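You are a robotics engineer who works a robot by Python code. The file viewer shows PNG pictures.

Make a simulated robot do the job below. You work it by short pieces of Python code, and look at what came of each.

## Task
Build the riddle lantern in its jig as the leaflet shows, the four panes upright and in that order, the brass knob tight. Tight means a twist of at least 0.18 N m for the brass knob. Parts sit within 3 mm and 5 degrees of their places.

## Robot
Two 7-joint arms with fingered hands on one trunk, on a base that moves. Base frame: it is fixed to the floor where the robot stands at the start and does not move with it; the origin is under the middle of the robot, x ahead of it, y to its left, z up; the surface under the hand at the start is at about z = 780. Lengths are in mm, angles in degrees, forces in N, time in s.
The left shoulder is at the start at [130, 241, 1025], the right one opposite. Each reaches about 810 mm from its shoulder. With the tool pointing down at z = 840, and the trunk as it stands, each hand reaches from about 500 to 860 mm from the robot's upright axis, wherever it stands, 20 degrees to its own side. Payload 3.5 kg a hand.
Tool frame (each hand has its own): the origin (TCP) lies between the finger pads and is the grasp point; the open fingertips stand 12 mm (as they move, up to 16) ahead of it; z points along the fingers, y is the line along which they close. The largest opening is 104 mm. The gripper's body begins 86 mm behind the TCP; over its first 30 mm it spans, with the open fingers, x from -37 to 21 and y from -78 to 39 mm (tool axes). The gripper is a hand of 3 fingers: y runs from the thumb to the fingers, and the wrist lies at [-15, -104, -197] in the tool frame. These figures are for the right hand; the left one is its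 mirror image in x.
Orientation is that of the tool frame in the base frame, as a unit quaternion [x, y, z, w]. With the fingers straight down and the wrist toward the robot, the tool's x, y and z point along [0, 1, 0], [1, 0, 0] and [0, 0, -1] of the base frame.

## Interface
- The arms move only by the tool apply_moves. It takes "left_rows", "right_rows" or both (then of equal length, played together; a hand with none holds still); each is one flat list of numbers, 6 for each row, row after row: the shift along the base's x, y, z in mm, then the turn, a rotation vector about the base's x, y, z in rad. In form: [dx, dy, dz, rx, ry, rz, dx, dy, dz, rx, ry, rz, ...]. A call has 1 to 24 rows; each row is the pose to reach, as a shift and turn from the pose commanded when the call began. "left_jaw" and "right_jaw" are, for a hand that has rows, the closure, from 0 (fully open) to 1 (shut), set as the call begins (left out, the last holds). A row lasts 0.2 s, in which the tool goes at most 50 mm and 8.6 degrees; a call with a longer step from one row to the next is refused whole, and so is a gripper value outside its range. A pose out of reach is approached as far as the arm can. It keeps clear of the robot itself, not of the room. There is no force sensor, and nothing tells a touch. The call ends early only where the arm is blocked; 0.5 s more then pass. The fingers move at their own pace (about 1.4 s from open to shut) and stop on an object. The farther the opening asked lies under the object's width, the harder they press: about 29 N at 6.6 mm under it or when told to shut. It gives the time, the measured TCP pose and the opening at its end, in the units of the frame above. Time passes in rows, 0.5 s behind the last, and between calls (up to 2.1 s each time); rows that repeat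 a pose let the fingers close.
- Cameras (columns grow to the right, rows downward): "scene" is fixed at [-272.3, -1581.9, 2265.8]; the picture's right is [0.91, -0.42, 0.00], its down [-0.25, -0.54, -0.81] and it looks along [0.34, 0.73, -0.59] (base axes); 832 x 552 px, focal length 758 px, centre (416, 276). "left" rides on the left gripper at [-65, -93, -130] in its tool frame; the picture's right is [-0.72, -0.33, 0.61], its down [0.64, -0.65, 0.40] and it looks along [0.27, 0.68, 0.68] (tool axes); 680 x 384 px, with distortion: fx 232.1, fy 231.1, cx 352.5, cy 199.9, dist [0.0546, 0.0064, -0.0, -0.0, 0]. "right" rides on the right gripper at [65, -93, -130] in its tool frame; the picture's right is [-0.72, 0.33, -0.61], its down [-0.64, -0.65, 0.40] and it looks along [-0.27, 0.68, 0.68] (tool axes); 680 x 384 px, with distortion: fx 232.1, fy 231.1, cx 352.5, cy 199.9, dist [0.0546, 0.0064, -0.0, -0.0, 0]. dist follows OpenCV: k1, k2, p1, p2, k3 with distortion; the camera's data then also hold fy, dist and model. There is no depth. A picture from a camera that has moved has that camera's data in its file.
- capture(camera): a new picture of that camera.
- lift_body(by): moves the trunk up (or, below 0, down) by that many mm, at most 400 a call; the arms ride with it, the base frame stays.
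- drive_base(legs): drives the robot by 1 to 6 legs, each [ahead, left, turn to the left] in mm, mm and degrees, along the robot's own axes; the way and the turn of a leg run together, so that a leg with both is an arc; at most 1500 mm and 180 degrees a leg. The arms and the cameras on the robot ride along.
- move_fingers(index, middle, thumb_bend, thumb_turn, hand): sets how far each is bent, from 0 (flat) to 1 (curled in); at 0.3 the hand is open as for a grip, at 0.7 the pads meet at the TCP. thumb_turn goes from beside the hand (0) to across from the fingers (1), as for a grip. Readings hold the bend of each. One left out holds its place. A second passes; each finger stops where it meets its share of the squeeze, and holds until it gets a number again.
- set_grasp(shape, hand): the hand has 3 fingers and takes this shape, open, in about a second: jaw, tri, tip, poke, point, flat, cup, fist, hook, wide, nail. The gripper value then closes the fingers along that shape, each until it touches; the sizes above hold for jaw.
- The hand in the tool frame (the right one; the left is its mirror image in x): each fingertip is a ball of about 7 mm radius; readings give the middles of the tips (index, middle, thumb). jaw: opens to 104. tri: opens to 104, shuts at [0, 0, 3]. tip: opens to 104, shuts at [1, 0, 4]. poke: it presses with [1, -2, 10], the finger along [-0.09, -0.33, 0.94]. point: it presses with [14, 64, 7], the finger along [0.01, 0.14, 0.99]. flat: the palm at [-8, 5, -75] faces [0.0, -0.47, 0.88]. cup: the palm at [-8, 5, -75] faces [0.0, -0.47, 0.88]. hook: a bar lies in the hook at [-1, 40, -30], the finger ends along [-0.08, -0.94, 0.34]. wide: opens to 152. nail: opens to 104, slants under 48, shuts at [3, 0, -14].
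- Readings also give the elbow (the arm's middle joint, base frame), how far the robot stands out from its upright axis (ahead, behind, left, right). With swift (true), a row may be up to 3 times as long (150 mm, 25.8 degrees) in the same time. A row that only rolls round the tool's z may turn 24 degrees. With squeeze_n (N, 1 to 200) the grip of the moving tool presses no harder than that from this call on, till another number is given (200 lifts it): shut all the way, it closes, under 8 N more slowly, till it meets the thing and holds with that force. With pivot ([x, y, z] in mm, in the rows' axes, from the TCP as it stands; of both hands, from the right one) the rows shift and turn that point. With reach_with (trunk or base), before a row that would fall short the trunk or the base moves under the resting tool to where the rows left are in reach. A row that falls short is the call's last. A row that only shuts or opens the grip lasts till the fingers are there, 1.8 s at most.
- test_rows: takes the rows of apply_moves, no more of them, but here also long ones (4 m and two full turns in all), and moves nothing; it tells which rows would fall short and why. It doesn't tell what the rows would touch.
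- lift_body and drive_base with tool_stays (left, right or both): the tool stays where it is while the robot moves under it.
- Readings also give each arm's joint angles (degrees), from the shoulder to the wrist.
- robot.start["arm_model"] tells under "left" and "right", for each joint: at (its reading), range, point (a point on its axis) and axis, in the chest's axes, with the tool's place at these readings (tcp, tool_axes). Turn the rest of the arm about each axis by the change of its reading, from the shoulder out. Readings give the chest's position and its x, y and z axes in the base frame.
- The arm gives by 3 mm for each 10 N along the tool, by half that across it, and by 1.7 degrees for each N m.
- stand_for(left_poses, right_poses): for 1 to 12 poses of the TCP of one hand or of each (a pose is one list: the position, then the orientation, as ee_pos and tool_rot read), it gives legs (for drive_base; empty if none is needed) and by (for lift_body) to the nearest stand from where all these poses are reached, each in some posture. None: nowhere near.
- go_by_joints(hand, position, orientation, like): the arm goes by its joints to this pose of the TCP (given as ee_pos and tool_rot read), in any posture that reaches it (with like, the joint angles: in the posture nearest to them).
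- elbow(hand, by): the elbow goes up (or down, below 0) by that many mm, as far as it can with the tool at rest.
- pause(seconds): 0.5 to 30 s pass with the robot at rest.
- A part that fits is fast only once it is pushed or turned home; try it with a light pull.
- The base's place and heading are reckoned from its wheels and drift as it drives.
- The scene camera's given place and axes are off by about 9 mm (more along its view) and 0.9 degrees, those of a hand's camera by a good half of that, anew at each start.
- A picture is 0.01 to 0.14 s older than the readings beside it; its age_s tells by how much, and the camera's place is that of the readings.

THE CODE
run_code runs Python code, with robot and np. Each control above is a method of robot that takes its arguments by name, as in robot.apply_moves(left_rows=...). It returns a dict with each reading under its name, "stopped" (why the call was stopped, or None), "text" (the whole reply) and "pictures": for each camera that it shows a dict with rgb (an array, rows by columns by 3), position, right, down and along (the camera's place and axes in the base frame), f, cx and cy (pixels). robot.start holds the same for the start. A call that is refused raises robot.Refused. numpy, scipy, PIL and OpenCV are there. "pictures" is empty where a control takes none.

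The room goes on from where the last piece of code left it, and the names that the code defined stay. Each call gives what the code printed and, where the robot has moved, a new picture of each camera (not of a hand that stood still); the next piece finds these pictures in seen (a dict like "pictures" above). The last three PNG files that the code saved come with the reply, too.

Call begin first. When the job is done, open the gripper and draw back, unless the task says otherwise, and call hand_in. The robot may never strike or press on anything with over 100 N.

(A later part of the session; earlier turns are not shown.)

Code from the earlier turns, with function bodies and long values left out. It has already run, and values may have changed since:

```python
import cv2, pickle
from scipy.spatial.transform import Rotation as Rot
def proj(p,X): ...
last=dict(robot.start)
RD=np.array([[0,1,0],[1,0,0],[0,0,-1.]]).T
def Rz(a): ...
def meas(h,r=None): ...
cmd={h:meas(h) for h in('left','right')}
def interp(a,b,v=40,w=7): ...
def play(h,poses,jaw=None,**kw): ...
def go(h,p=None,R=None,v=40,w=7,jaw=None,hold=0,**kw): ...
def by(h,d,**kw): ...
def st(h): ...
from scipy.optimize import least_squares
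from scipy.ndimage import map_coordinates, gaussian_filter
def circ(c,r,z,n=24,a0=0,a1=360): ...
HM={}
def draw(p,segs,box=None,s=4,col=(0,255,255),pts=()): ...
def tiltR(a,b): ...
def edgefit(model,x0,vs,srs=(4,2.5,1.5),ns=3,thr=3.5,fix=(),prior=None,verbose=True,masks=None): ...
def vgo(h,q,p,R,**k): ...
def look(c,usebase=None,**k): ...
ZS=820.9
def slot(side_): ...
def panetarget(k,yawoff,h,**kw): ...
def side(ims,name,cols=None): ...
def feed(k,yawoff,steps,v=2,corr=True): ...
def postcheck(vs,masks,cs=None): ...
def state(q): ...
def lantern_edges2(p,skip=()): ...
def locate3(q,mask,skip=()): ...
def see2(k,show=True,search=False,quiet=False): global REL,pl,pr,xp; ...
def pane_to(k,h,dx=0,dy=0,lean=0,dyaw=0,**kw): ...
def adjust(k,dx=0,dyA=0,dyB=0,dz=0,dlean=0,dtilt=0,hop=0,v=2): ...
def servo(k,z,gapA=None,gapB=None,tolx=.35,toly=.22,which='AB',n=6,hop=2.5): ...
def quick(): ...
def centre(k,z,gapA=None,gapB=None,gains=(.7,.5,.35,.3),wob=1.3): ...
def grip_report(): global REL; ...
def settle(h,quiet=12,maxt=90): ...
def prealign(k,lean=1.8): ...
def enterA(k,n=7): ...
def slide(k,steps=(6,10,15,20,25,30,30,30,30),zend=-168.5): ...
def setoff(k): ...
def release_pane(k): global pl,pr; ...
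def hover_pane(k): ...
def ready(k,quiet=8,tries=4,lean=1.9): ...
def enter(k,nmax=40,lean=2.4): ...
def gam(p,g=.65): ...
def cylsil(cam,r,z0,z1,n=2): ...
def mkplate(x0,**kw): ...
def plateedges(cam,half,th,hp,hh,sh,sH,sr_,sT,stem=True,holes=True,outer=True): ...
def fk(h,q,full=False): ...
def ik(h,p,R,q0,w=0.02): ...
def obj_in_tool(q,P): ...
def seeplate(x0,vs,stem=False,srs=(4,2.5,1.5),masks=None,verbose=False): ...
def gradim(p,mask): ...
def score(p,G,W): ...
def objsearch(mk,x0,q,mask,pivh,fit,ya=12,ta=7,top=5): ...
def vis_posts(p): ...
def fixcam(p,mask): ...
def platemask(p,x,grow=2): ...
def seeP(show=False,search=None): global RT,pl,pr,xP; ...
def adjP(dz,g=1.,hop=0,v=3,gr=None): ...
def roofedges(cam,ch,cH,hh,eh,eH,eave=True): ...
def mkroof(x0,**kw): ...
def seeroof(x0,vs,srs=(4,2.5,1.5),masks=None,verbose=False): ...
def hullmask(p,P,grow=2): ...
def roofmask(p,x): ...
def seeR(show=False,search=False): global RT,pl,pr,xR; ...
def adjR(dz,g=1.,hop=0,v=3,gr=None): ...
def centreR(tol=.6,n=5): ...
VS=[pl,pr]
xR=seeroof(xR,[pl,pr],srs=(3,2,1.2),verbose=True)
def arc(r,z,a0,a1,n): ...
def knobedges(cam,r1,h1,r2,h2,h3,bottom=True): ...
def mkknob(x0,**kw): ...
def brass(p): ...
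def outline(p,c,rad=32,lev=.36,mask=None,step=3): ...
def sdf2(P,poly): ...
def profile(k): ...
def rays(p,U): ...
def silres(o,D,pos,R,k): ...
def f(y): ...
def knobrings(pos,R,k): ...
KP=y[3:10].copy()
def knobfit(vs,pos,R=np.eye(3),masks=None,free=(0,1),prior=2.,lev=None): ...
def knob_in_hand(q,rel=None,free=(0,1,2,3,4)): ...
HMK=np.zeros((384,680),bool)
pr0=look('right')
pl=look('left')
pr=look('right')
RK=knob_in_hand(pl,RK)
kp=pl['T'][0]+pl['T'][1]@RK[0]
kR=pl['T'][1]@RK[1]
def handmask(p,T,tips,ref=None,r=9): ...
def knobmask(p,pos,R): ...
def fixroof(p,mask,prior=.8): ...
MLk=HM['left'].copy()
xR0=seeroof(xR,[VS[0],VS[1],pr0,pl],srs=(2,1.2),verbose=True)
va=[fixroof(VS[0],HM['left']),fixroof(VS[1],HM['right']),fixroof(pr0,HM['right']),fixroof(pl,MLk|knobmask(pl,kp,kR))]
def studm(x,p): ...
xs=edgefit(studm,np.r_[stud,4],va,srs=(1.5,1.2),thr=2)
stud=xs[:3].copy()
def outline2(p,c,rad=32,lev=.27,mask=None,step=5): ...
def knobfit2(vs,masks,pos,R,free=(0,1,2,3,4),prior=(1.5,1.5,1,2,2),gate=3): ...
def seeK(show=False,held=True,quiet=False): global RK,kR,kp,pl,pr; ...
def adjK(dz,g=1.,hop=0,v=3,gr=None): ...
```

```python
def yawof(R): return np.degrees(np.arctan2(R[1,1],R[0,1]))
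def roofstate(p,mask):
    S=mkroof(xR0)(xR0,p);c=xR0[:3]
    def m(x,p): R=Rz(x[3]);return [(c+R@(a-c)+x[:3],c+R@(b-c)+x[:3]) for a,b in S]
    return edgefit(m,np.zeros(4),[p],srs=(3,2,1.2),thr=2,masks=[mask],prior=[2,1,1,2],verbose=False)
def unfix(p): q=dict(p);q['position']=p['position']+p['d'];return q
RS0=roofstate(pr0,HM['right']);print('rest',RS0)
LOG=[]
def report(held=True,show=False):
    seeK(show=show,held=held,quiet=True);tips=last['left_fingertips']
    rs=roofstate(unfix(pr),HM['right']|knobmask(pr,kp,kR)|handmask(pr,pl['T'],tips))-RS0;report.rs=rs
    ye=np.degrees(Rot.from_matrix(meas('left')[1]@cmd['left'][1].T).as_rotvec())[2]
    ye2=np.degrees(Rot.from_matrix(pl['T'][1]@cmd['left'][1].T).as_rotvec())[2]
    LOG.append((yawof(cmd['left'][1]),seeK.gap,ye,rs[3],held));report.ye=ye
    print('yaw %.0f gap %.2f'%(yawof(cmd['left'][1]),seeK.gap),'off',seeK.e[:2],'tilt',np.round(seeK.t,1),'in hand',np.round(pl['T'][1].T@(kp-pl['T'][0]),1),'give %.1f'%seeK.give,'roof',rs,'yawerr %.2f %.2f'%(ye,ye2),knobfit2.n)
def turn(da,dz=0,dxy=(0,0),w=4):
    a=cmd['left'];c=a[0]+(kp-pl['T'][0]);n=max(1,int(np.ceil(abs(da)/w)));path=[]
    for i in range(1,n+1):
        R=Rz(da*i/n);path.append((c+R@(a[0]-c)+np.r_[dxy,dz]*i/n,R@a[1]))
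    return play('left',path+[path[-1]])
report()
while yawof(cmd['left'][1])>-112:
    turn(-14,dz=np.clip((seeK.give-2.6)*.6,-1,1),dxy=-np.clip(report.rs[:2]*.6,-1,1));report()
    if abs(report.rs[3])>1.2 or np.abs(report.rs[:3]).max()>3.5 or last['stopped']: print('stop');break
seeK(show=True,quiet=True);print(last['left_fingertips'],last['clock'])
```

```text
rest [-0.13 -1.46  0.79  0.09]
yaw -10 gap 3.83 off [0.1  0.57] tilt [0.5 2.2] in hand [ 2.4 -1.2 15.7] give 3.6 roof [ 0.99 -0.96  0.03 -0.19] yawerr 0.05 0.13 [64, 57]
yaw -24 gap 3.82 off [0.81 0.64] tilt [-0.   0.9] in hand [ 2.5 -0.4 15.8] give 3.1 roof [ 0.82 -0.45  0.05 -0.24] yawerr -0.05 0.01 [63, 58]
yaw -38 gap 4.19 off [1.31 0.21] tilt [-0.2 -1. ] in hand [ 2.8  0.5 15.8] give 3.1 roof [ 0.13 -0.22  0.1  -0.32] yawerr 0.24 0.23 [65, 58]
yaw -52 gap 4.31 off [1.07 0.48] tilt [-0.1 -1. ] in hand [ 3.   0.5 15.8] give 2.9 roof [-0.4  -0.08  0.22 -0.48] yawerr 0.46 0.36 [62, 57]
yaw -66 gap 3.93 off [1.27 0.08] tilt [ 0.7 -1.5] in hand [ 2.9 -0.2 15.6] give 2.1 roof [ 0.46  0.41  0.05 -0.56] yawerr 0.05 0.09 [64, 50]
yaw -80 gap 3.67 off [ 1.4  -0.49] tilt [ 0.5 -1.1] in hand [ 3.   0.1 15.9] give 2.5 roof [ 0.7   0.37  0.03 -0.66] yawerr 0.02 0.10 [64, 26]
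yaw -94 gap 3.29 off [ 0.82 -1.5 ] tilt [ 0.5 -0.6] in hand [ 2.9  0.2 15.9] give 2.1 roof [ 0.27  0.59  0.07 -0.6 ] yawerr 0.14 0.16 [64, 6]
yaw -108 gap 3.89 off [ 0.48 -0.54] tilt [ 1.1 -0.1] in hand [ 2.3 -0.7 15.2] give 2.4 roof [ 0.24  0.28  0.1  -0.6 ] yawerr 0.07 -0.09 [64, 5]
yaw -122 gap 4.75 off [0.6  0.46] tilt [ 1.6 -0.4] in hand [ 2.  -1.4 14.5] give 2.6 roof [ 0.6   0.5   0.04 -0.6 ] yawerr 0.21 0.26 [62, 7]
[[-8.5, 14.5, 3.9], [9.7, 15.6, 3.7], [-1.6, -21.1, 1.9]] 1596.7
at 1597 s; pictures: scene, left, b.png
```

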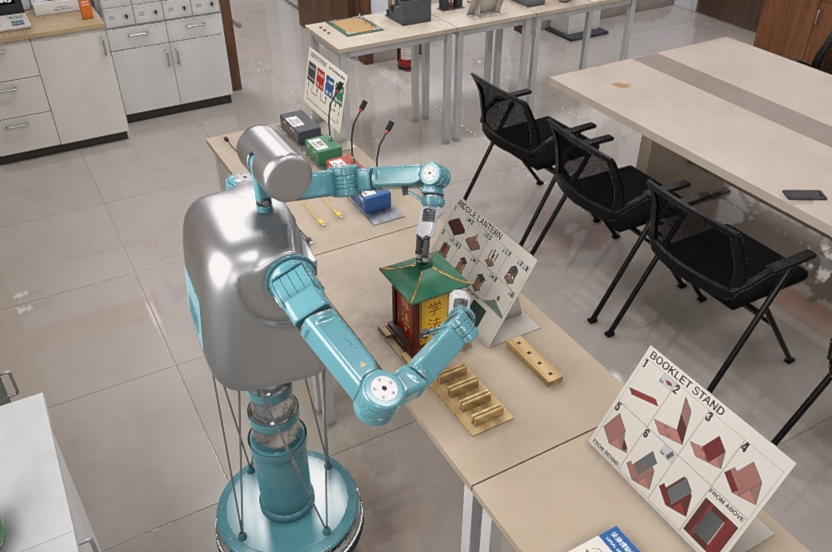

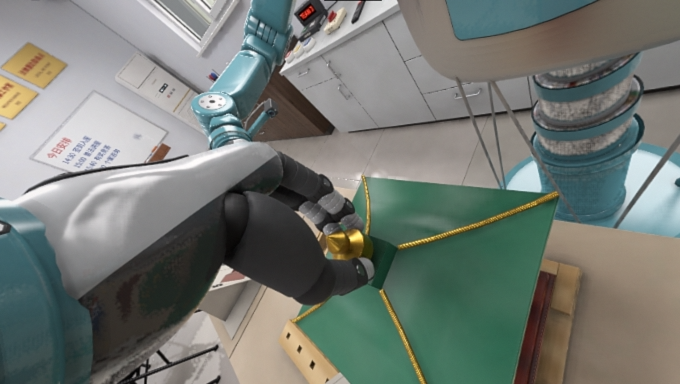

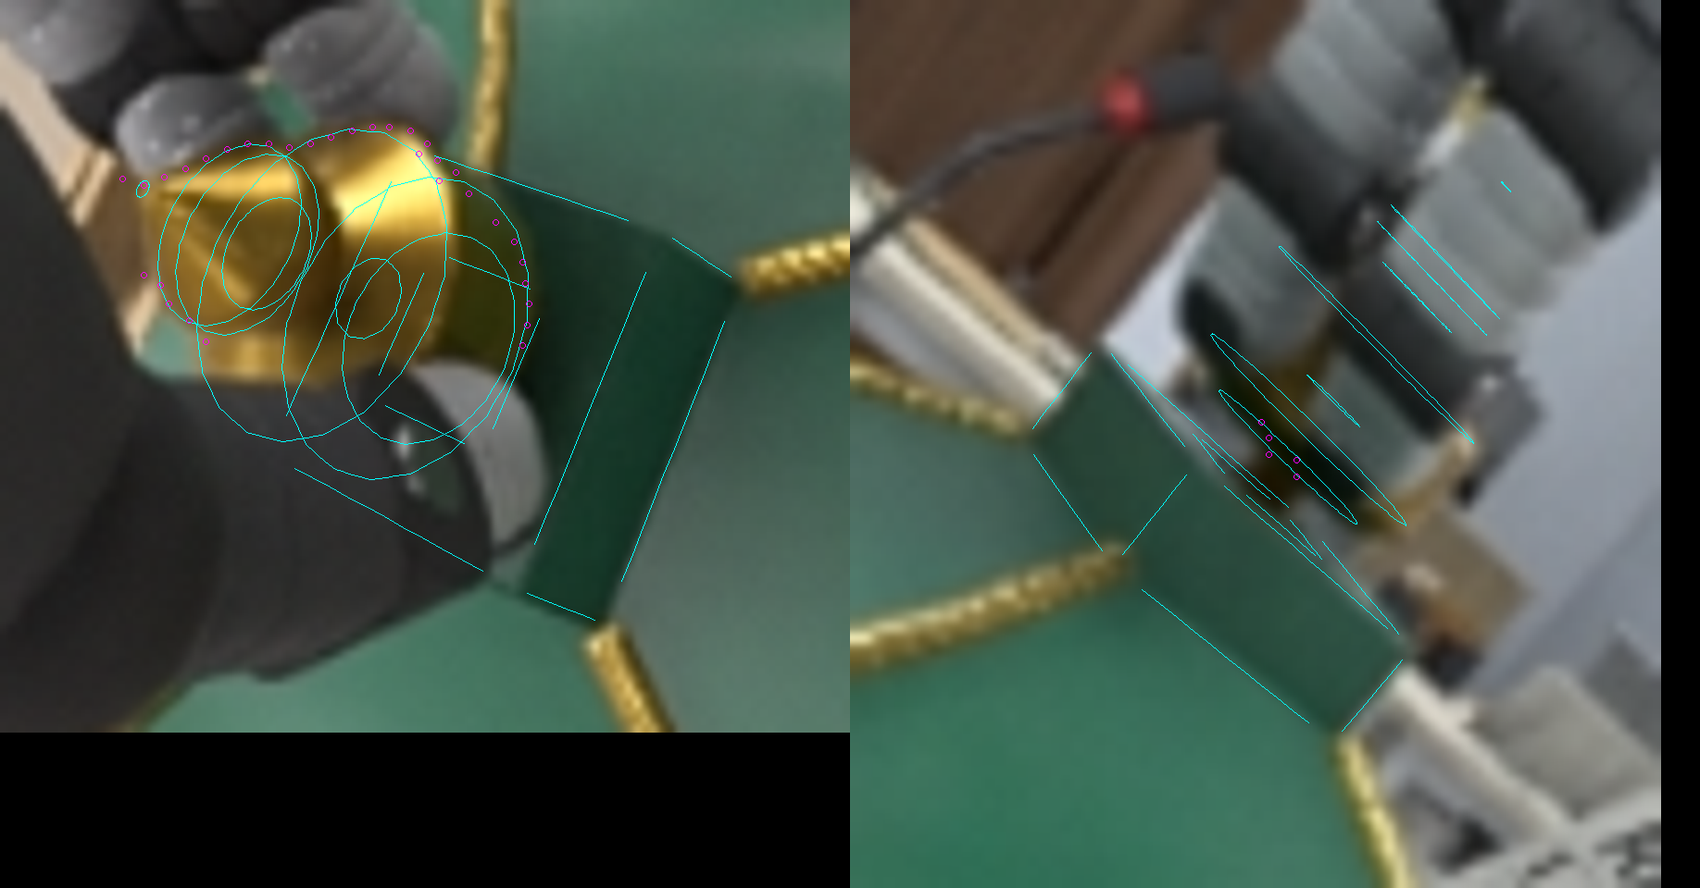

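```python
def regrip_back(yaw=-10):
    global kp
    by('left',(0,0,max(0,seeK.give-1.2)),v=2);go('left',jaw=0.56,hold=3)
    q=look('left',verbose=False);q=fixroof(q,MLk|knobmask(q,kp,kR)|handmask(q,q['T'],last['left_fingertips']))
    R=Rz(yaw)@RD;tgt=np.r_[stud[:2],xR0[2]+regrip_back.gap]-R@np.array([1.6,-1.0,14.5])
    vgo('left',q,tgt+[0,0,1.5],R,v=10,w=7.5,hold=1)
regrip_back.gap=3.5
regrip_back();kp=np.r_[stud[:2],xR0[2]+3.5];kR=np.eye(3);report(held=False,show=True);report(held=False);st('left');print(last['left_fingertips'])
```

```text
yaw -10 gap 3.31 off [0.96 0.75] tilt [ 0.5 -0.2] in hand [ 2.4 -0.1 15.2] give 0.7 roof [ 0.32 -0.35  0.23 -0.33] yawerr 0.30 0.32 [97, 82]
yaw -10 gap 3.24 off [1.17 0.78] tilt [ 0.5 -0.5] in hand [ 2.5  0.1 15.3] give 0.8 roof [ 0.32 -0.39  0.23 -0.34] yawerr 0.30 0.32 [97, 83]
left pos [ 472.9   -7.3 1076.5] err [0.42 1.63 0.14] roterr [-0.15 -0.14  0.3 ] gap 44.9 j [88.8, 16.4, -78.3, 108.3, 50.4, -93.4, 76.1] t 1602.7
[[-8.6, 29.6, 4.1], [9.4, 30.3, 5.0], [-0.2, -31.0, 3.3]]
at 1603 s; pictures: scene, left, b.png
```

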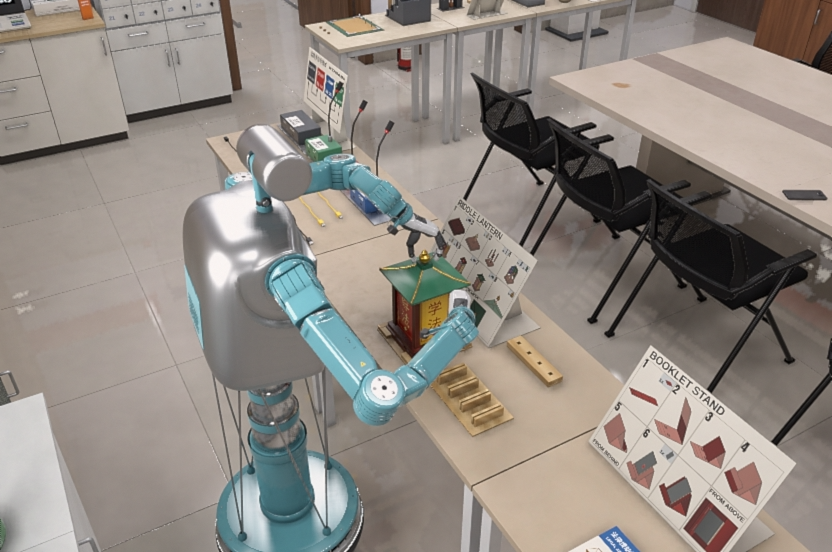

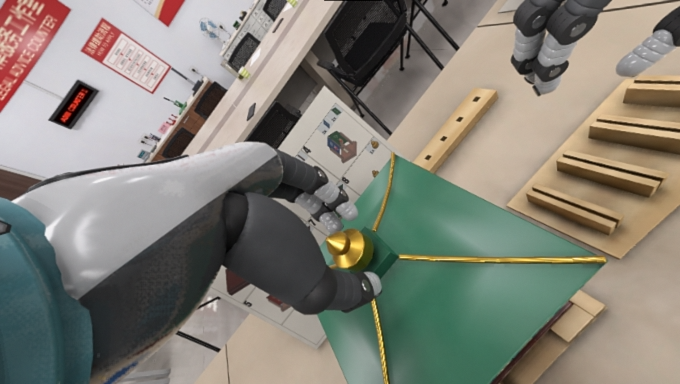

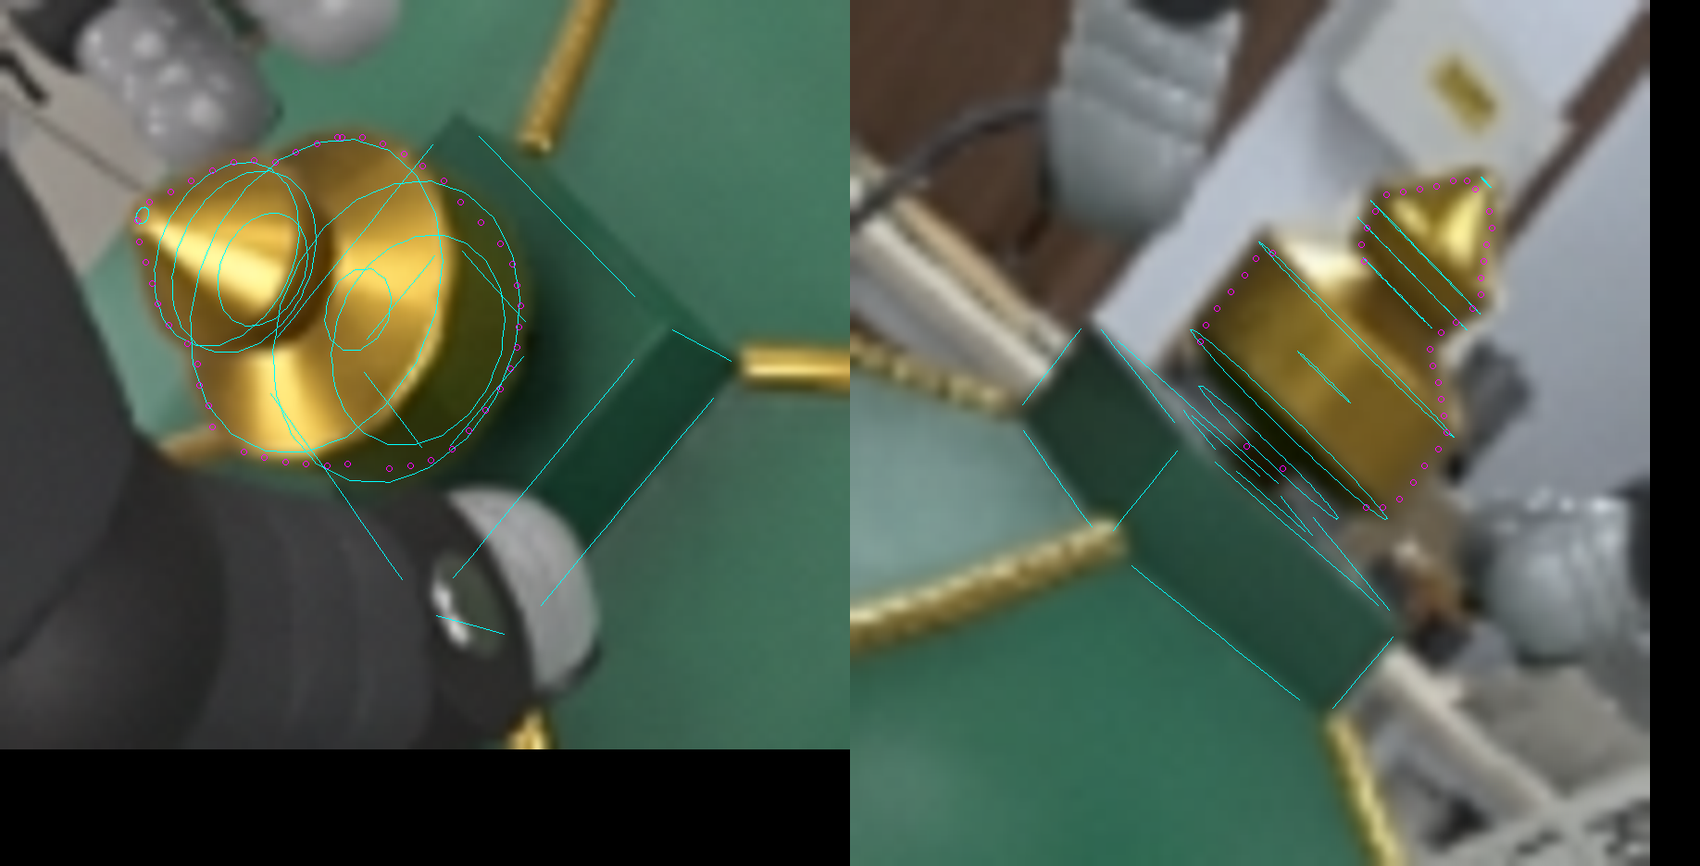

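```python
def freegap():
    vals=[]
    for i in range(3):
        p=look('right',verbose=False);pos=np.r_[stud[:2]+[.6,.4],xR0[2]+regrip_back.gap];p=fixroof(p,HM['right']|knobmask(p,pos,np.eye(3))|handmask(p,pl['T'],last['left_fingertips']),prior=1.)
        pos,_=knobfit2([p],[handmask(p,pl['T'],last['left_fingertips'],pos+[0,0,10],r=8)],pos,np.eye(3),free=(0,2),prior=(1.5,1.5,2,2,2));vals.append(pos[2]-xR0[2])
    print('free gap',np.round(vals,2));return float(np.mean(vals))
def grip(sq=15):
    global RK
    for i in range(3):
        e=pl['T'][1].T@(kp-pl['T'][0])-np.array([2.3,-.6,14.6])
        if np.abs(e).max()<.9: break
        by('left',pl['T'][1]@e*.7,v=2,hold=1);seeK(held=False,quiet=True)
    RK=(pl['T'][1].T@(kp-pl['T'][0]),pl['T'][1].T@kR);grip.g0=seeK.give
    go('left',jaw=1.0,squeeze_n=sq,hold=3);report()
def stroke(end=-118,step=-18,press=1.2,twist=1.3):
    while yawof(cmd['left'][1])>end+1:
        turn(max(step,end-yawof(cmd['left'][1])),dz=np.clip((seeK.give-1.0-press)*.6,-1,1),dxy=-np.clip(report.rs[:2]*.6,-1,1));report()
        if abs(report.rs[3])>twist or np.abs(report.rs[:3]).max()>3.5 or last['stopped'] or (report.ye>.6 and LOG[-2][2]>.5): print('stop');return False
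    return True
def back():
    global kp,kR
    regrip_back();kp=np.r_[stud[:2]+[.6,.4],xR0[2]+regrip_back.gap];kR=np.eye(3);report(held=False);g=freegap();GAPS.append(g);regrip_back.gap=g;return g
GAPS=[freegap()]
for s_ in range(2):
    grip()
    if not stroke(): break
    regrip_back.gap=GAPS[-1]-.45;back()
print(GAPS,last['clock']);seeK(held=last['left_finger_gap']<30,show=True,quiet=True)
```

```text
free gap [3.04 3.05 3.03]
yaw -10 gap 3.41 off [0.81 0.79] tilt [0.6 0.2] in hand [ 2.9 -0.  14.4] give 0.1 roof [ 0.58 -0.05  0.14 -0.19] yawerr 0.14 0.11 [62, 56]
yaw -28 gap 3.78 off [1.5  0.43] tilt [-0.4 -0.9] in hand [ 3.   1.1 14.7] give 1.7 roof [ 0.15 -0.52  0.16 -0.6 ] yawerr 0.44 0.31 [64, 64]
yaw -46 gap 3.71 off [1.49 0.26] tilt [-0.4 -1.1] in hand [ 3.2  0.9 14.9] give 2.2 roof [ 0.77  0.82  0.17 -0.83] yawerr 0.07 0.09 [62, 56]
yaw -64 gap 3.78 off [1.3  0.15] tilt [ 0.1 -1.9] in hand [ 3.6  0.3 13.6] give 1.0 roof [ 0.15  1.11  0.2  -0.73] yawerr 0.29 0.19 [62, 49]
yaw -82 gap 3.41 off [ 1.36 -1.11] tilt [-0.5 -1.5] in hand [ 4.1  1.2 13.4] give 1.2 roof [ 0.18  0.35  0.05 -0.62] yawerr -0.15 -0.02 [64, 25]
yaw -100 gap 4.03 off [ 0.43 -0.88] tilt [-1.  -1.5] in hand [ 3.4  0.4 12.6] give 1.6 roof [ 0.29  0.44  0.04 -0.65] yawerr -0.05 0.04 [63, 13]
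yaw -118 gap 6.60 off [0.65 1.66] tilt [-0.7 -1.6] in hand [ 2.8 -1.7 10.4] give 2.3 roof [ 0.99  0.4   0.01 -0.69] yawerr 0.12 0.09 [70, 4]
yaw -10 gap 2.69 off [1.72 0.8 ] tilt [ 0.  -1.5] in hand [ 1.1  0.5 17.2] give 2.6 roof [ 0.35 -0.15  0.23 -0.42] yawerr 0.26 0.26 [99, 76]
free gap [2.5  2.52 2.48]
yaw -10 gap 1.29 off [2.68 1.01] tilt [-0.4 -0.5] in hand [ 1.3 -1.5 16.5] give 2.2 roof [-0.36 -0.46  0.28 -0.25] yawerr 0.10 0.15 [59, 66]
yaw -28 gap 3.46 off [1.73 0.53] tilt [-0.4 -2.5] in hand [ 0.6 -2.1 15. ] give 2.9 roof [-0.87 -0.02  0.16 -0.47] yawerr 0.08 0.13 [60, 62]
yaw -46 gap 3.69 off [1.08 0.29] tilt [-0.4 -1.3] in hand [ 0.7 -2.9 15. ] give 2.7 roof [-0.25  0.52  0.17 -0.68] yawerr 0.12 -0.01 [60, 63]
yaw -64 gap 3.43 off [ 1.24 -0.15] tilt [-0.5 -1.7] in hand [ 0.8 -3.1 14.7] give 1.8 roof [ 0.13  0.98  0.12 -0.71] yawerr 0.20 0.25 [58, 58]
yaw -82 gap 2.98 off [ 0.95 -1.2 ] tilt [-0.5 -1. ] in hand [ 1.  -2.8 14.6] give 1.5 roof [ 0.3   0.05 -0.16 -0.54] yawerr -0.02 0.07 [60, 44]
yaw -100 gap 3.76 off [ 0.47 -0.89] tilt [-1.3 -1.1] in hand [ 1.  -3.3 13.9] give 2.1 roof [ 0.09  0.25  0.07 -0.59] yawerr 0.09 0.07 [59, 7]
yaw -118 gap 4.40 off [ 0.41 -0.2 ] tilt [-0.5 -0.3] in hand [ 0.5 -4.  13.3] give 2.2 roof [ 0.13  0.24  0.1  -0.61] yawerr 0.34 0.36 [64, 6]
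yaw -10 gap 2.21 off [1.76 0.76] tilt [-0.  -1.1] in hand [ 2.1  1.7 15.5] give 1.2 roof [ 0.1  -0.03  0.16 -0.52] yawerr 0.13 0.08 [99, 84]
free gap [2.33 2.27 2.41]
[3.0387704882358926, 2.499127888921521, 2.339708194330418] 1638.1
at 1638 s; pictures: scene, b.png
```

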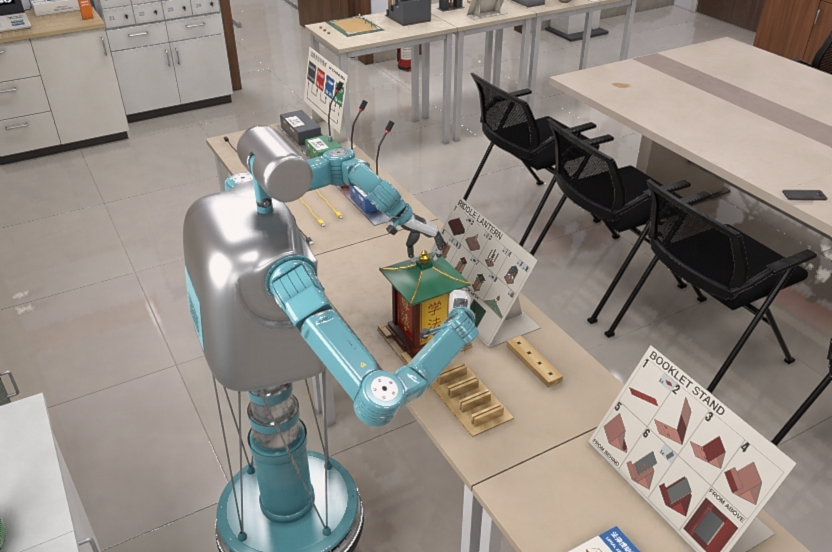

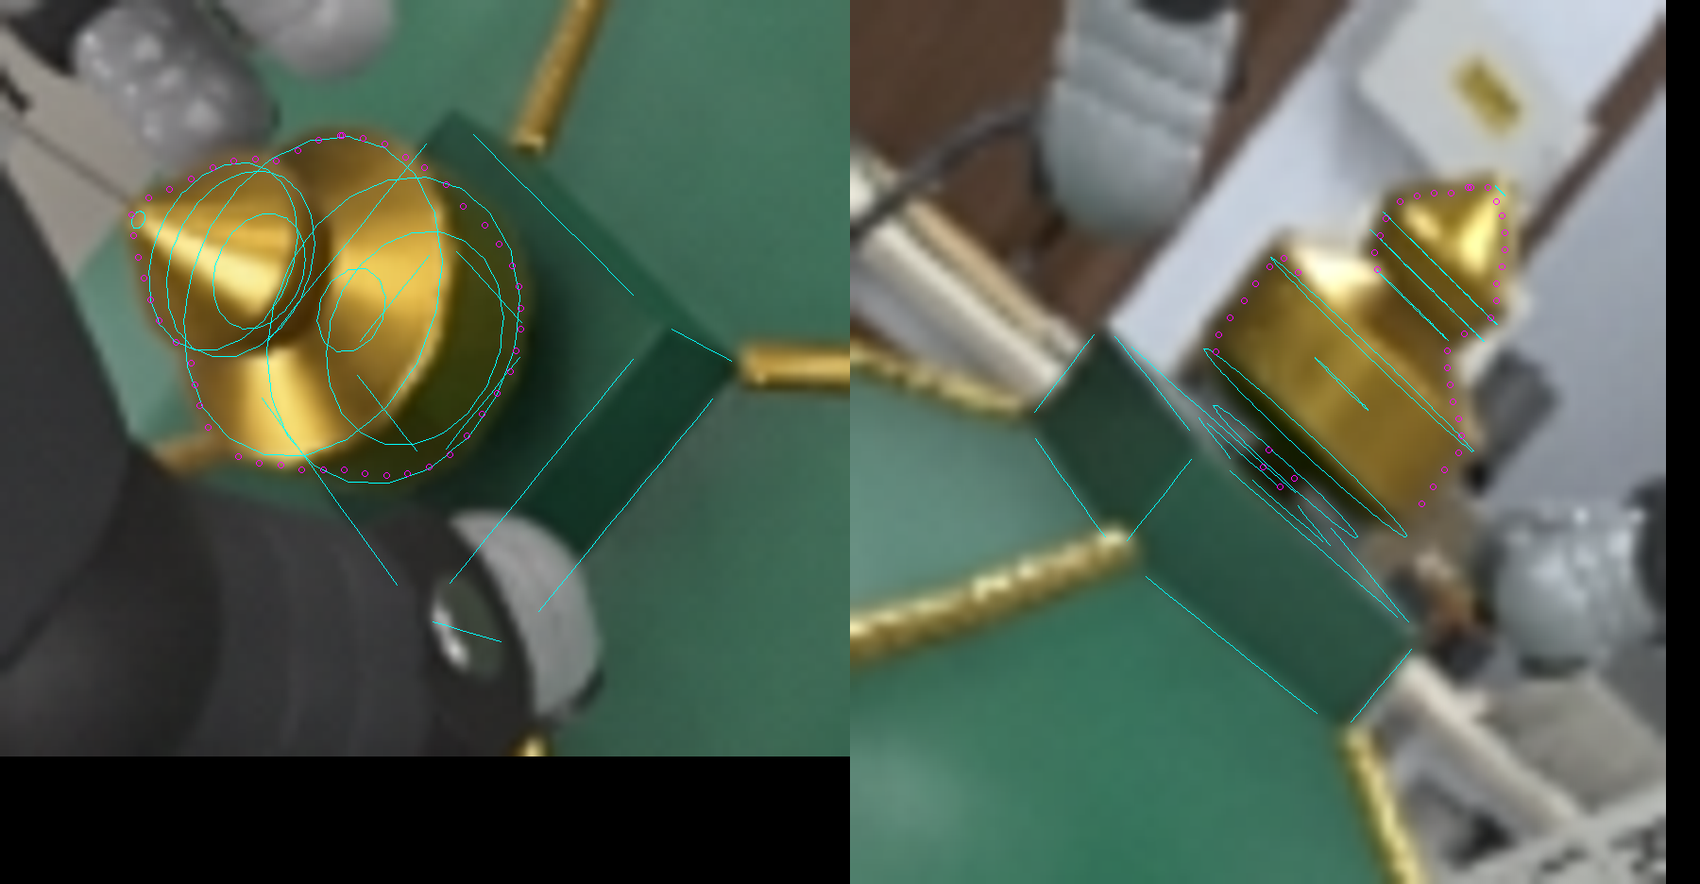

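```python
def turn(da,dz=0,dxy=(0,0),w=4):
    a=cmd['left'];c=a[0]+(np.r_[stud[:2]+[.5,.2],0]-pl['T'][0]);n=max(1,int(np.ceil(abs(da)/w)));path=[]
    for i in range(1,n+1):
        R=Rz(da*i/n);path.append((c+R@(a[0]-c)+np.r_[dxy,dz]*i/n,R@a[1]))
    return play('left',path+[path[-1]])
def report2():
    """light check while turning: tool against roof, roof against the room"""
    global pl,pr
    pl=look('left',verbose=False);pr=look('right',verbose=False);tips=last['left_fingertips'];k0=np.r_[stud[:2]+[.5,.2],xR0[2]+regrip_back.gap]
    pl=fixroof(pl,MLk|knobmask(pl,k0,np.eye(3))|handmask(pl,pl['T'],tips))
    rs=roofstate(pr,HM['right']|knobmask(pr,k0,np.eye(3))|handmask(pr,pl['T'],tips))-RS0;report.rs=rs
    ye=np.degrees(Rot.from_matrix(meas('left')[1]@cmd['left'][1].T).as_rotvec())[2];report.ye=ye;seeK.give=pl['T'][0][2]-cmd['left'][0][2]
    LOG.append((yawof(cmd['left'][1]),0,ye,rs[3],True));report2.h=pl['T'][1].T@(k0-pl['T'][0])
    print('  yaw %.0f'%yawof(cmd['left'][1]),'axis in hand',np.round(report2.h,1),'give %.1f'%seeK.give,'roof',rs,'yawerr %.2f'%ye)
def stroke(end=-118,step=-18,press=.4,twist=1.3):
    while yawof(cmd['left'][1])>end+1:
        turn(max(step,end-yawof(cmd['left'][1])),dz=np.clip((seeK.give-1.0-press)*.4,-.6,.6),dxy=-np.clip(report.rs[:2]*.6,-1,1));report2()
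        if abs(report.rs[3])>twist or np.abs(report.rs[:3]).max()>3.5 or last['stopped'] or (report.ye>.6 and LOG[-2][2]>.5): print('stop');return False
    return True
for s_ in range(3):
    grip()
    if not stroke(): break
    regrip_back.gap=GAPS[-1]-.37;back()
print(GAPS,last['clock']);seeK(held=last['left_finger_gap']<30,show=True,quiet=True)
```

```text
yaw -10 gap 2.75 off [0.89 0.82] tilt [ 0.9 -0.1] in hand [ 2.9 -0.5 13.8] give 0.5 roof [ 0.36  0.16  0.18 -0.48] yawerr -0.12 -0.18 [62, 55]
  yaw -28 axis in hand [ 2.3 -0.5 15.3] give 1.9 roof [ 1.11  0.02  0.06 -1.14] yawerr 0.28
  yaw -46 axis in hand [ 1.9 -1.3 13.6] give 0.0 roof [ 0.99  0.08  0.02 -1.  ] yawerr 0.12
  yaw -64 axis in hand [ 2.3 -1.6 13.5] give 0.5 roof [ 1.18 -0.12 -0.13 -1.15] yawerr -0.16
  yaw -82 axis in hand [ 2.6 -1.8 13.6] give 1.0 roof [-0.24  0.49 -0.08 -1.03] yawerr -0.12
  yaw -100 axis in hand [ 2.5 -2.  13.6] give 1.1 roof [-0.05 -0.04  0.04 -0.94] yawerr -0.01
  yaw -118 axis in hand [ 2.5 -1.6 14.2] give 1.8 roof [-0.55  0.16 -0.14 -0.96] yawerr 0.34
yaw -10 gap 2.13 off [1.69 0.7 ] tilt [ 0.  -1.4] in hand [ 3.  -0.1 15. ] give 2.1 roof [-0.   -0.23  0.14 -0.54] yawerr 0.11 0.11 [100, 80]
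free gap [2.13 2.06 2.14]
yaw -10 gap 2.41 off [1.09 0.67] tilt [ 0.5 -0.6] in hand [ 3.4 -0.8 14.2] give 1.7 roof [-0.02 -0.26  0.19 -0.44] yawerr -0.05 -0.04 [60, 56]
  yaw -28 axis in hand [ 2.2 -0.9 15.1] give 2.1 roof [ 0.56  0.29  0.23 -0.87] yawerr 0.18
  yaw -46 axis in hand [ 2.7 -0.8 14.9] give 1.6 roof [ 0.24  0.38  0.18 -0.87] yawerr 0.28
  yaw -64 axis in hand [ 3.4 -1.6 14.2] give 0.9 roof [ 0.84  1.    0.05 -1.01] yawerr 0.21
  yaw -82 axis in hand [ 3.4 -2.  14.2] give 1.1 roof [ 0.94  0.14 -0.1  -1.06] yawerr -0.10
  yaw -100 axis in hand [ 3.2 -2.3 14.3] give 1.3 roof [-0.35  1.02 -0.   -1.08] yawerr 0.12
  yaw -118 axis in hand [ 3.3 -2.  14.7] give 1.8 roof [-0.13  0.08  0.04 -0.9 ] yawerr 0.09
yaw -10 gap 2.18 off [1.56 0.69] tilt [ 0.3 -1.4] in hand [ 3.4  0.3 17. ] give 3.1 roof [ 0.16 -0.2   0.17 -0.59] yawerr 0.21 0.03 [99, 82]
free gap [1.8  1.75 1.84]
yaw -10 gap 2.34 off [0.76 0.77] tilt [ 0.7 -0.2] in hand [ 1.8 -0.9 14.2] give 2.1 roof [-0.06 -0.16  0.15 -0.51] yawerr -0.12 -0.18 [62, 54]
  yaw -28 axis in hand [ 1.  -1.  15.4] give 2.5 roof [-0.   -0.03  0.15 -0.67] yawerr -0.13
  yaw -46 axis in hand [ 1.6 -0.7 15. ] give 1.7 roof [ 0.23  0.26  0.17 -0.85] yawerr 0.33
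  yaw -64 axis in hand [ 1.3 -1.6 14. ] give 0.6 roof [ 0.59  0.8   0.13 -1.03] yawerr 0.15
  yaw -82 axis in hand [ 1.3 -2.4 13.7] give 0.6 roof [ 0.8   0.58  0.05 -0.98] yawerr 0.05
  yaw -100 axis in hand [ 1.4 -2.9 13.1] give 0.3 roof [-0.17  0.13 -0.16 -0.83] yawerr 0.15
  yaw -118 axis in hand [ 1.  -2.3 14. ] give 1.6 roof [-0.75 -0.16 -0.1  -0.83] yawerr 0.09
yaw -10 gap 1.74 off [1.53 0.66] tilt [ 0.4 -1.5] in hand [ 1.9  0.3 15. ] give 1.9 roof [-0.09 -0.23  0.2  -0.61] yawerr 0.14 0.18 [99, 80]
free gap [1.46 1.44 1.41]
[3.0387704882358926, 2.499127888921521, 2.339708194330418, 2.1085007897524215, 1.7965011372484696, 1.4371263736091653] 1692.4
at 1692 s; pictures: scene, b.png
```

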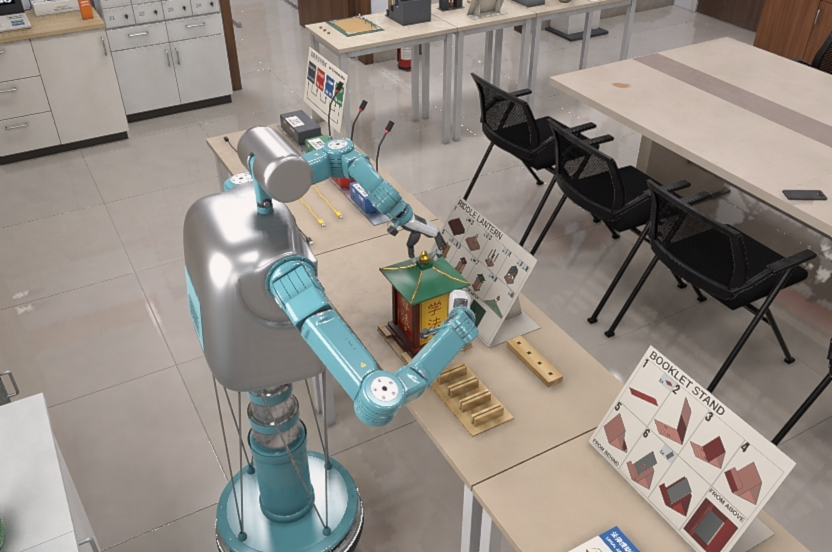

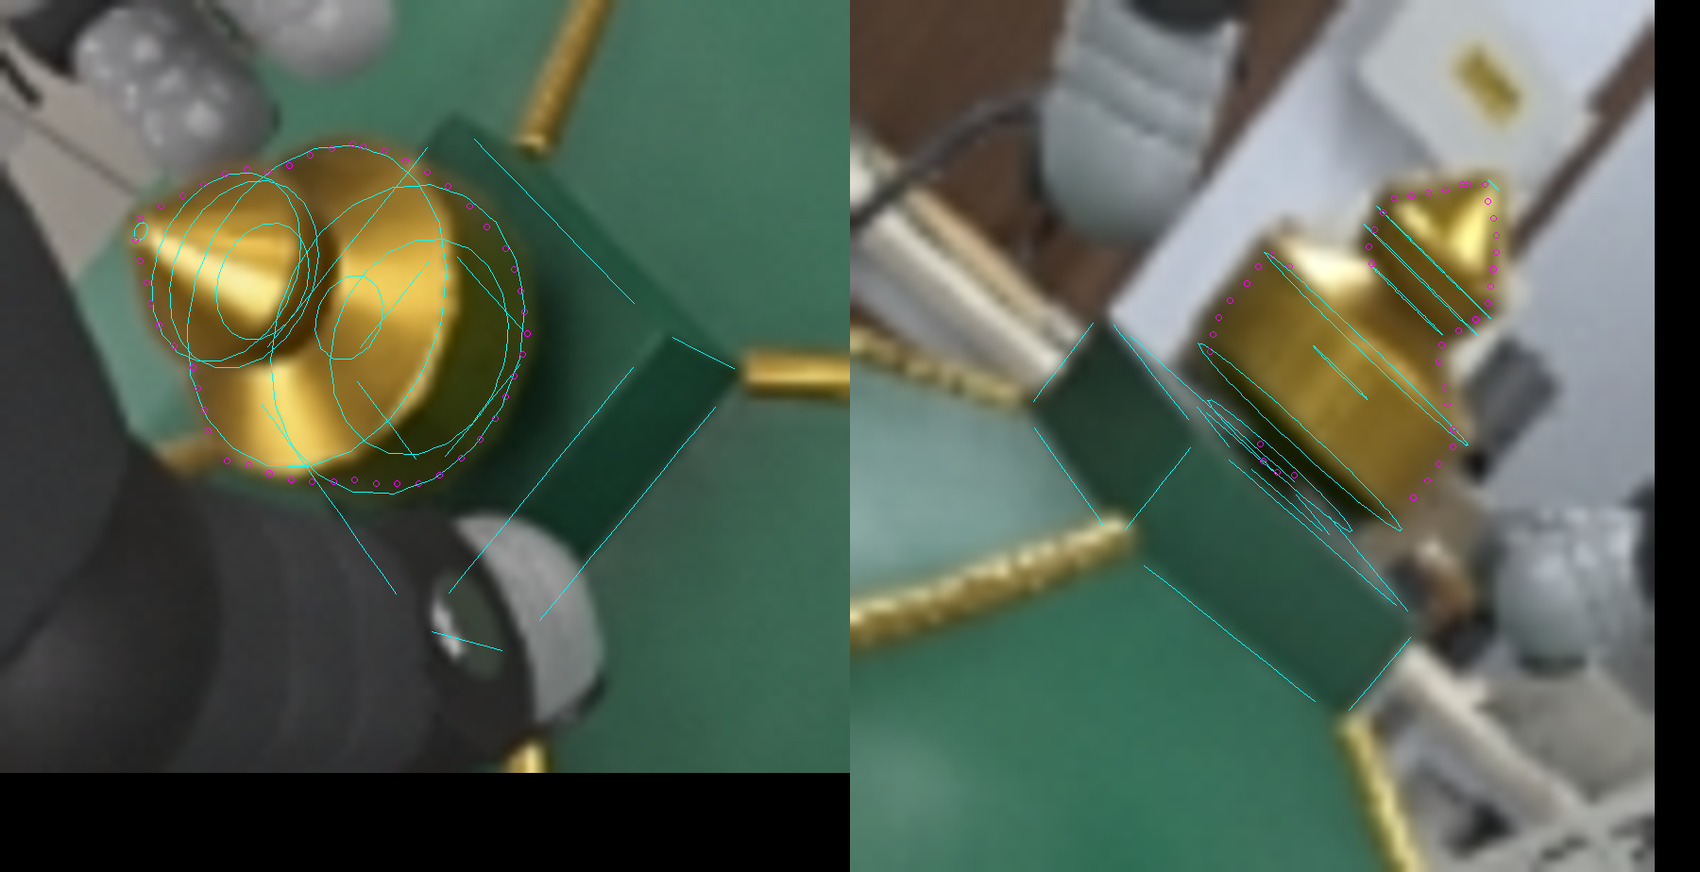

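```python
for s_ in range(3):
    grip()
    if not stroke(step=-13.5,twist=1.55): break
    regrip_back.gap=GAPS[-1]-.3;back()
print(np.round(GAPS,2),last['clock']);seeK(held=last['left_finger_gap']<30,show=True,quiet=True)
```

```text
yaw -10 gap 1.98 off [0.79 0.72] tilt [ 0.6 -0.5] in hand [ 2.4 -1.5 13.7] give 1.2 roof [-0.26 -0.09  0.22 -0.58] yawerr -0.02 -0.08 [61, 57]
  yaw -24 axis in hand [ 2.  -1.7 14.5] give 1.6 roof [-1.25  0.45  0.03 -0.84] yawerr 0.21
  yaw -37 axis in hand [ 2.2 -1.3 15.4] give 2.4 roof [-0.19  0.44  0.12 -1.14] yawerr 0.25
  yaw -51 axis in hand [ 2.3 -1.5 15.1] give 1.7 roof [-0.05  0.52  0.07 -1.19] yawerr 0.35
  yaw -64 axis in hand [ 2.3 -2.3 14.3] give 0.8 roof [ 0.4   1.34  0.18 -1.36] yawerr 0.14
  yaw -78 axis in hand [ 2.6 -3.2 13.6] give 0.3 roof [ 0.42  0.27 -0.17 -1.2 ] yawerr -0.09
  yaw -91 axis in hand [ 2.2 -3.  14.3] give 1.5 roof [-0.66  0.63 -0.17 -1.12] yawerr 0.09
  yaw -105 axis in hand [ 1.6 -3.5 13.5] give 0.6 roof [ 0.3   0.51 -0.24 -0.92] yawerr 0.26
  yaw -118 axis in hand [ 1.8 -2.9 14.3] give 1.8 roof [-0.88  0.01 -0.24 -1.1 ] yawerr 0.34
yaw -10 gap 1.48 off [1.43 0.61] tilt [ 0.3 -1.3] in hand [ 1.7  1.  16.3] give 3.1 roof [-0.02 -0.28 -0.11 -0.54] yawerr 0.32 0.29 [98, 81]
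free gap [1.37 1.38 1.39]
yaw -10 gap 1.77 off [0.49 0.71] tilt [ 1.1 -0.3] in hand [ 2.7 -0.7 13.6] give 1.9 roof [ 0.02  0.03 -0.16 -0.52] yawerr 0.07 0.02 [61, 55]
  yaw -24 axis in hand [ 1.9 -0.7 14.1] give 1.9 roof [-0.03 -0.3  -0.13 -0.52] yawerr 0.38
  yaw -37 axis in hand [ 2.3 -0.3 15.2] give 2.7 roof [ 0.77  0.22 -0.21 -0.98] yawerr 0.02
  yaw -51 axis in hand [ 2.2 -0.3 15. ] give 2.1 roof [-0.36  1.   -0.01 -1.11] yawerr 0.20
  yaw -64 axis in hand [ 2.  -1.4 13.6] give 0.3 roof [ 0.01  0.73 -0.2  -1.31] yawerr 0.31
  yaw -78 axis in hand [ 2.1 -1.9 13.4] give 0.6 roof [ 0.63  0.43 -0.22 -1.27] yawerr -0.03
  yaw -91 axis in hand [ 2.5 -2.1 13.5] give 1.0 roof [ 0.44  0.26 -0.46 -0.99] yawerr 0.15
  yaw -105 axis in hand [ 1.6 -2.3 13. ] give 0.7 roof [ 0.12  0.26 -0.38 -1.03] yawerr 0.09
  yaw -118 axis in hand [ 1.8 -1.9 14.1] give 2.1 roof [-0.09  0.54 -0.43 -1.1 ] yawerr 0.23
yaw -10 gap 1.55 off [1.21 0.47] tilt [ 0.3 -1.3] in hand [ 3.5  0.6 13.8] give 1.9 roof [ 0.03 -0.16 -0.17 -0.63] yawerr -0.28 -0.21 [97, 82]
free gap [1.11 1.04 1.07]
yaw -10 gap 1.63 off [0.36 0.79] tilt [ 1.2 -0.2] in hand [ 2.9 -1.4 14.1] give 1.7 roof [-0.14 -0.27 -0.06 -0.57] yawerr -0.44 -0.28 [60, 60]
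  yaw -24 axis in hand [ 1.9 -1.  15.7] give 2.6 roof [-0.5   0.65 -0.09 -1.1 ] yawerr 0.10
  yaw -37 axis in hand [ 2.1 -0.6 16.2] give 2.7 roof [ 0.52 -0.17 -0.19 -1.05] yawerr 0.09
  yaw -51 axis in hand [ 2.2 -1.7 14.8] give 0.7 roof [ 0.68  0.56 -0.18 -0.96] yawerr 0.29
  yaw -64 axis in hand [ 2.3 -1.4 15.3] give 1.5 roof [-0.32  0.75 -0.19 -1.21] yawerr 0.04
  yaw -78 axis in hand [ 2.3 -2.6 14.4] give 0.6 roof [-0.17 -0.13 -0.32 -0.91] yawerr 0.17
  yaw -91 axis in hand [ 2.3 -2.6 14.6] give 1.1 roof [ 0.15  0.07 -0.43 -0.79] yawerr 0.01
  yaw -105 axis in hand [ 1.8 -2.7 14.3] give 0.9 roof [ 0.24  0.66 -0.56 -0.9 ] yawerr 0.18
  yaw -118 axis in hand [ 2.2 -2.4 15.1] give 1.9 roof [-0.16  0.21 -0.47 -0.79] yawerr -0.02
yaw -10 gap 1.16 off [0.6  0.84] tilt [ 1.3 -0.5] in hand [ 1.1 -1.  15.3] give 1.9 roof [-0.12 -0.29 -0.22 -0.54] yawerr 0.35 0.37 [98, 77]
free gap [1.24 1.06 1.14]
[3.04 2.5  2.34 2.11 1.8  1.44 1.38 1.07 1.15] 1751.8
at 1752 s; pictures: scene, b.png
```

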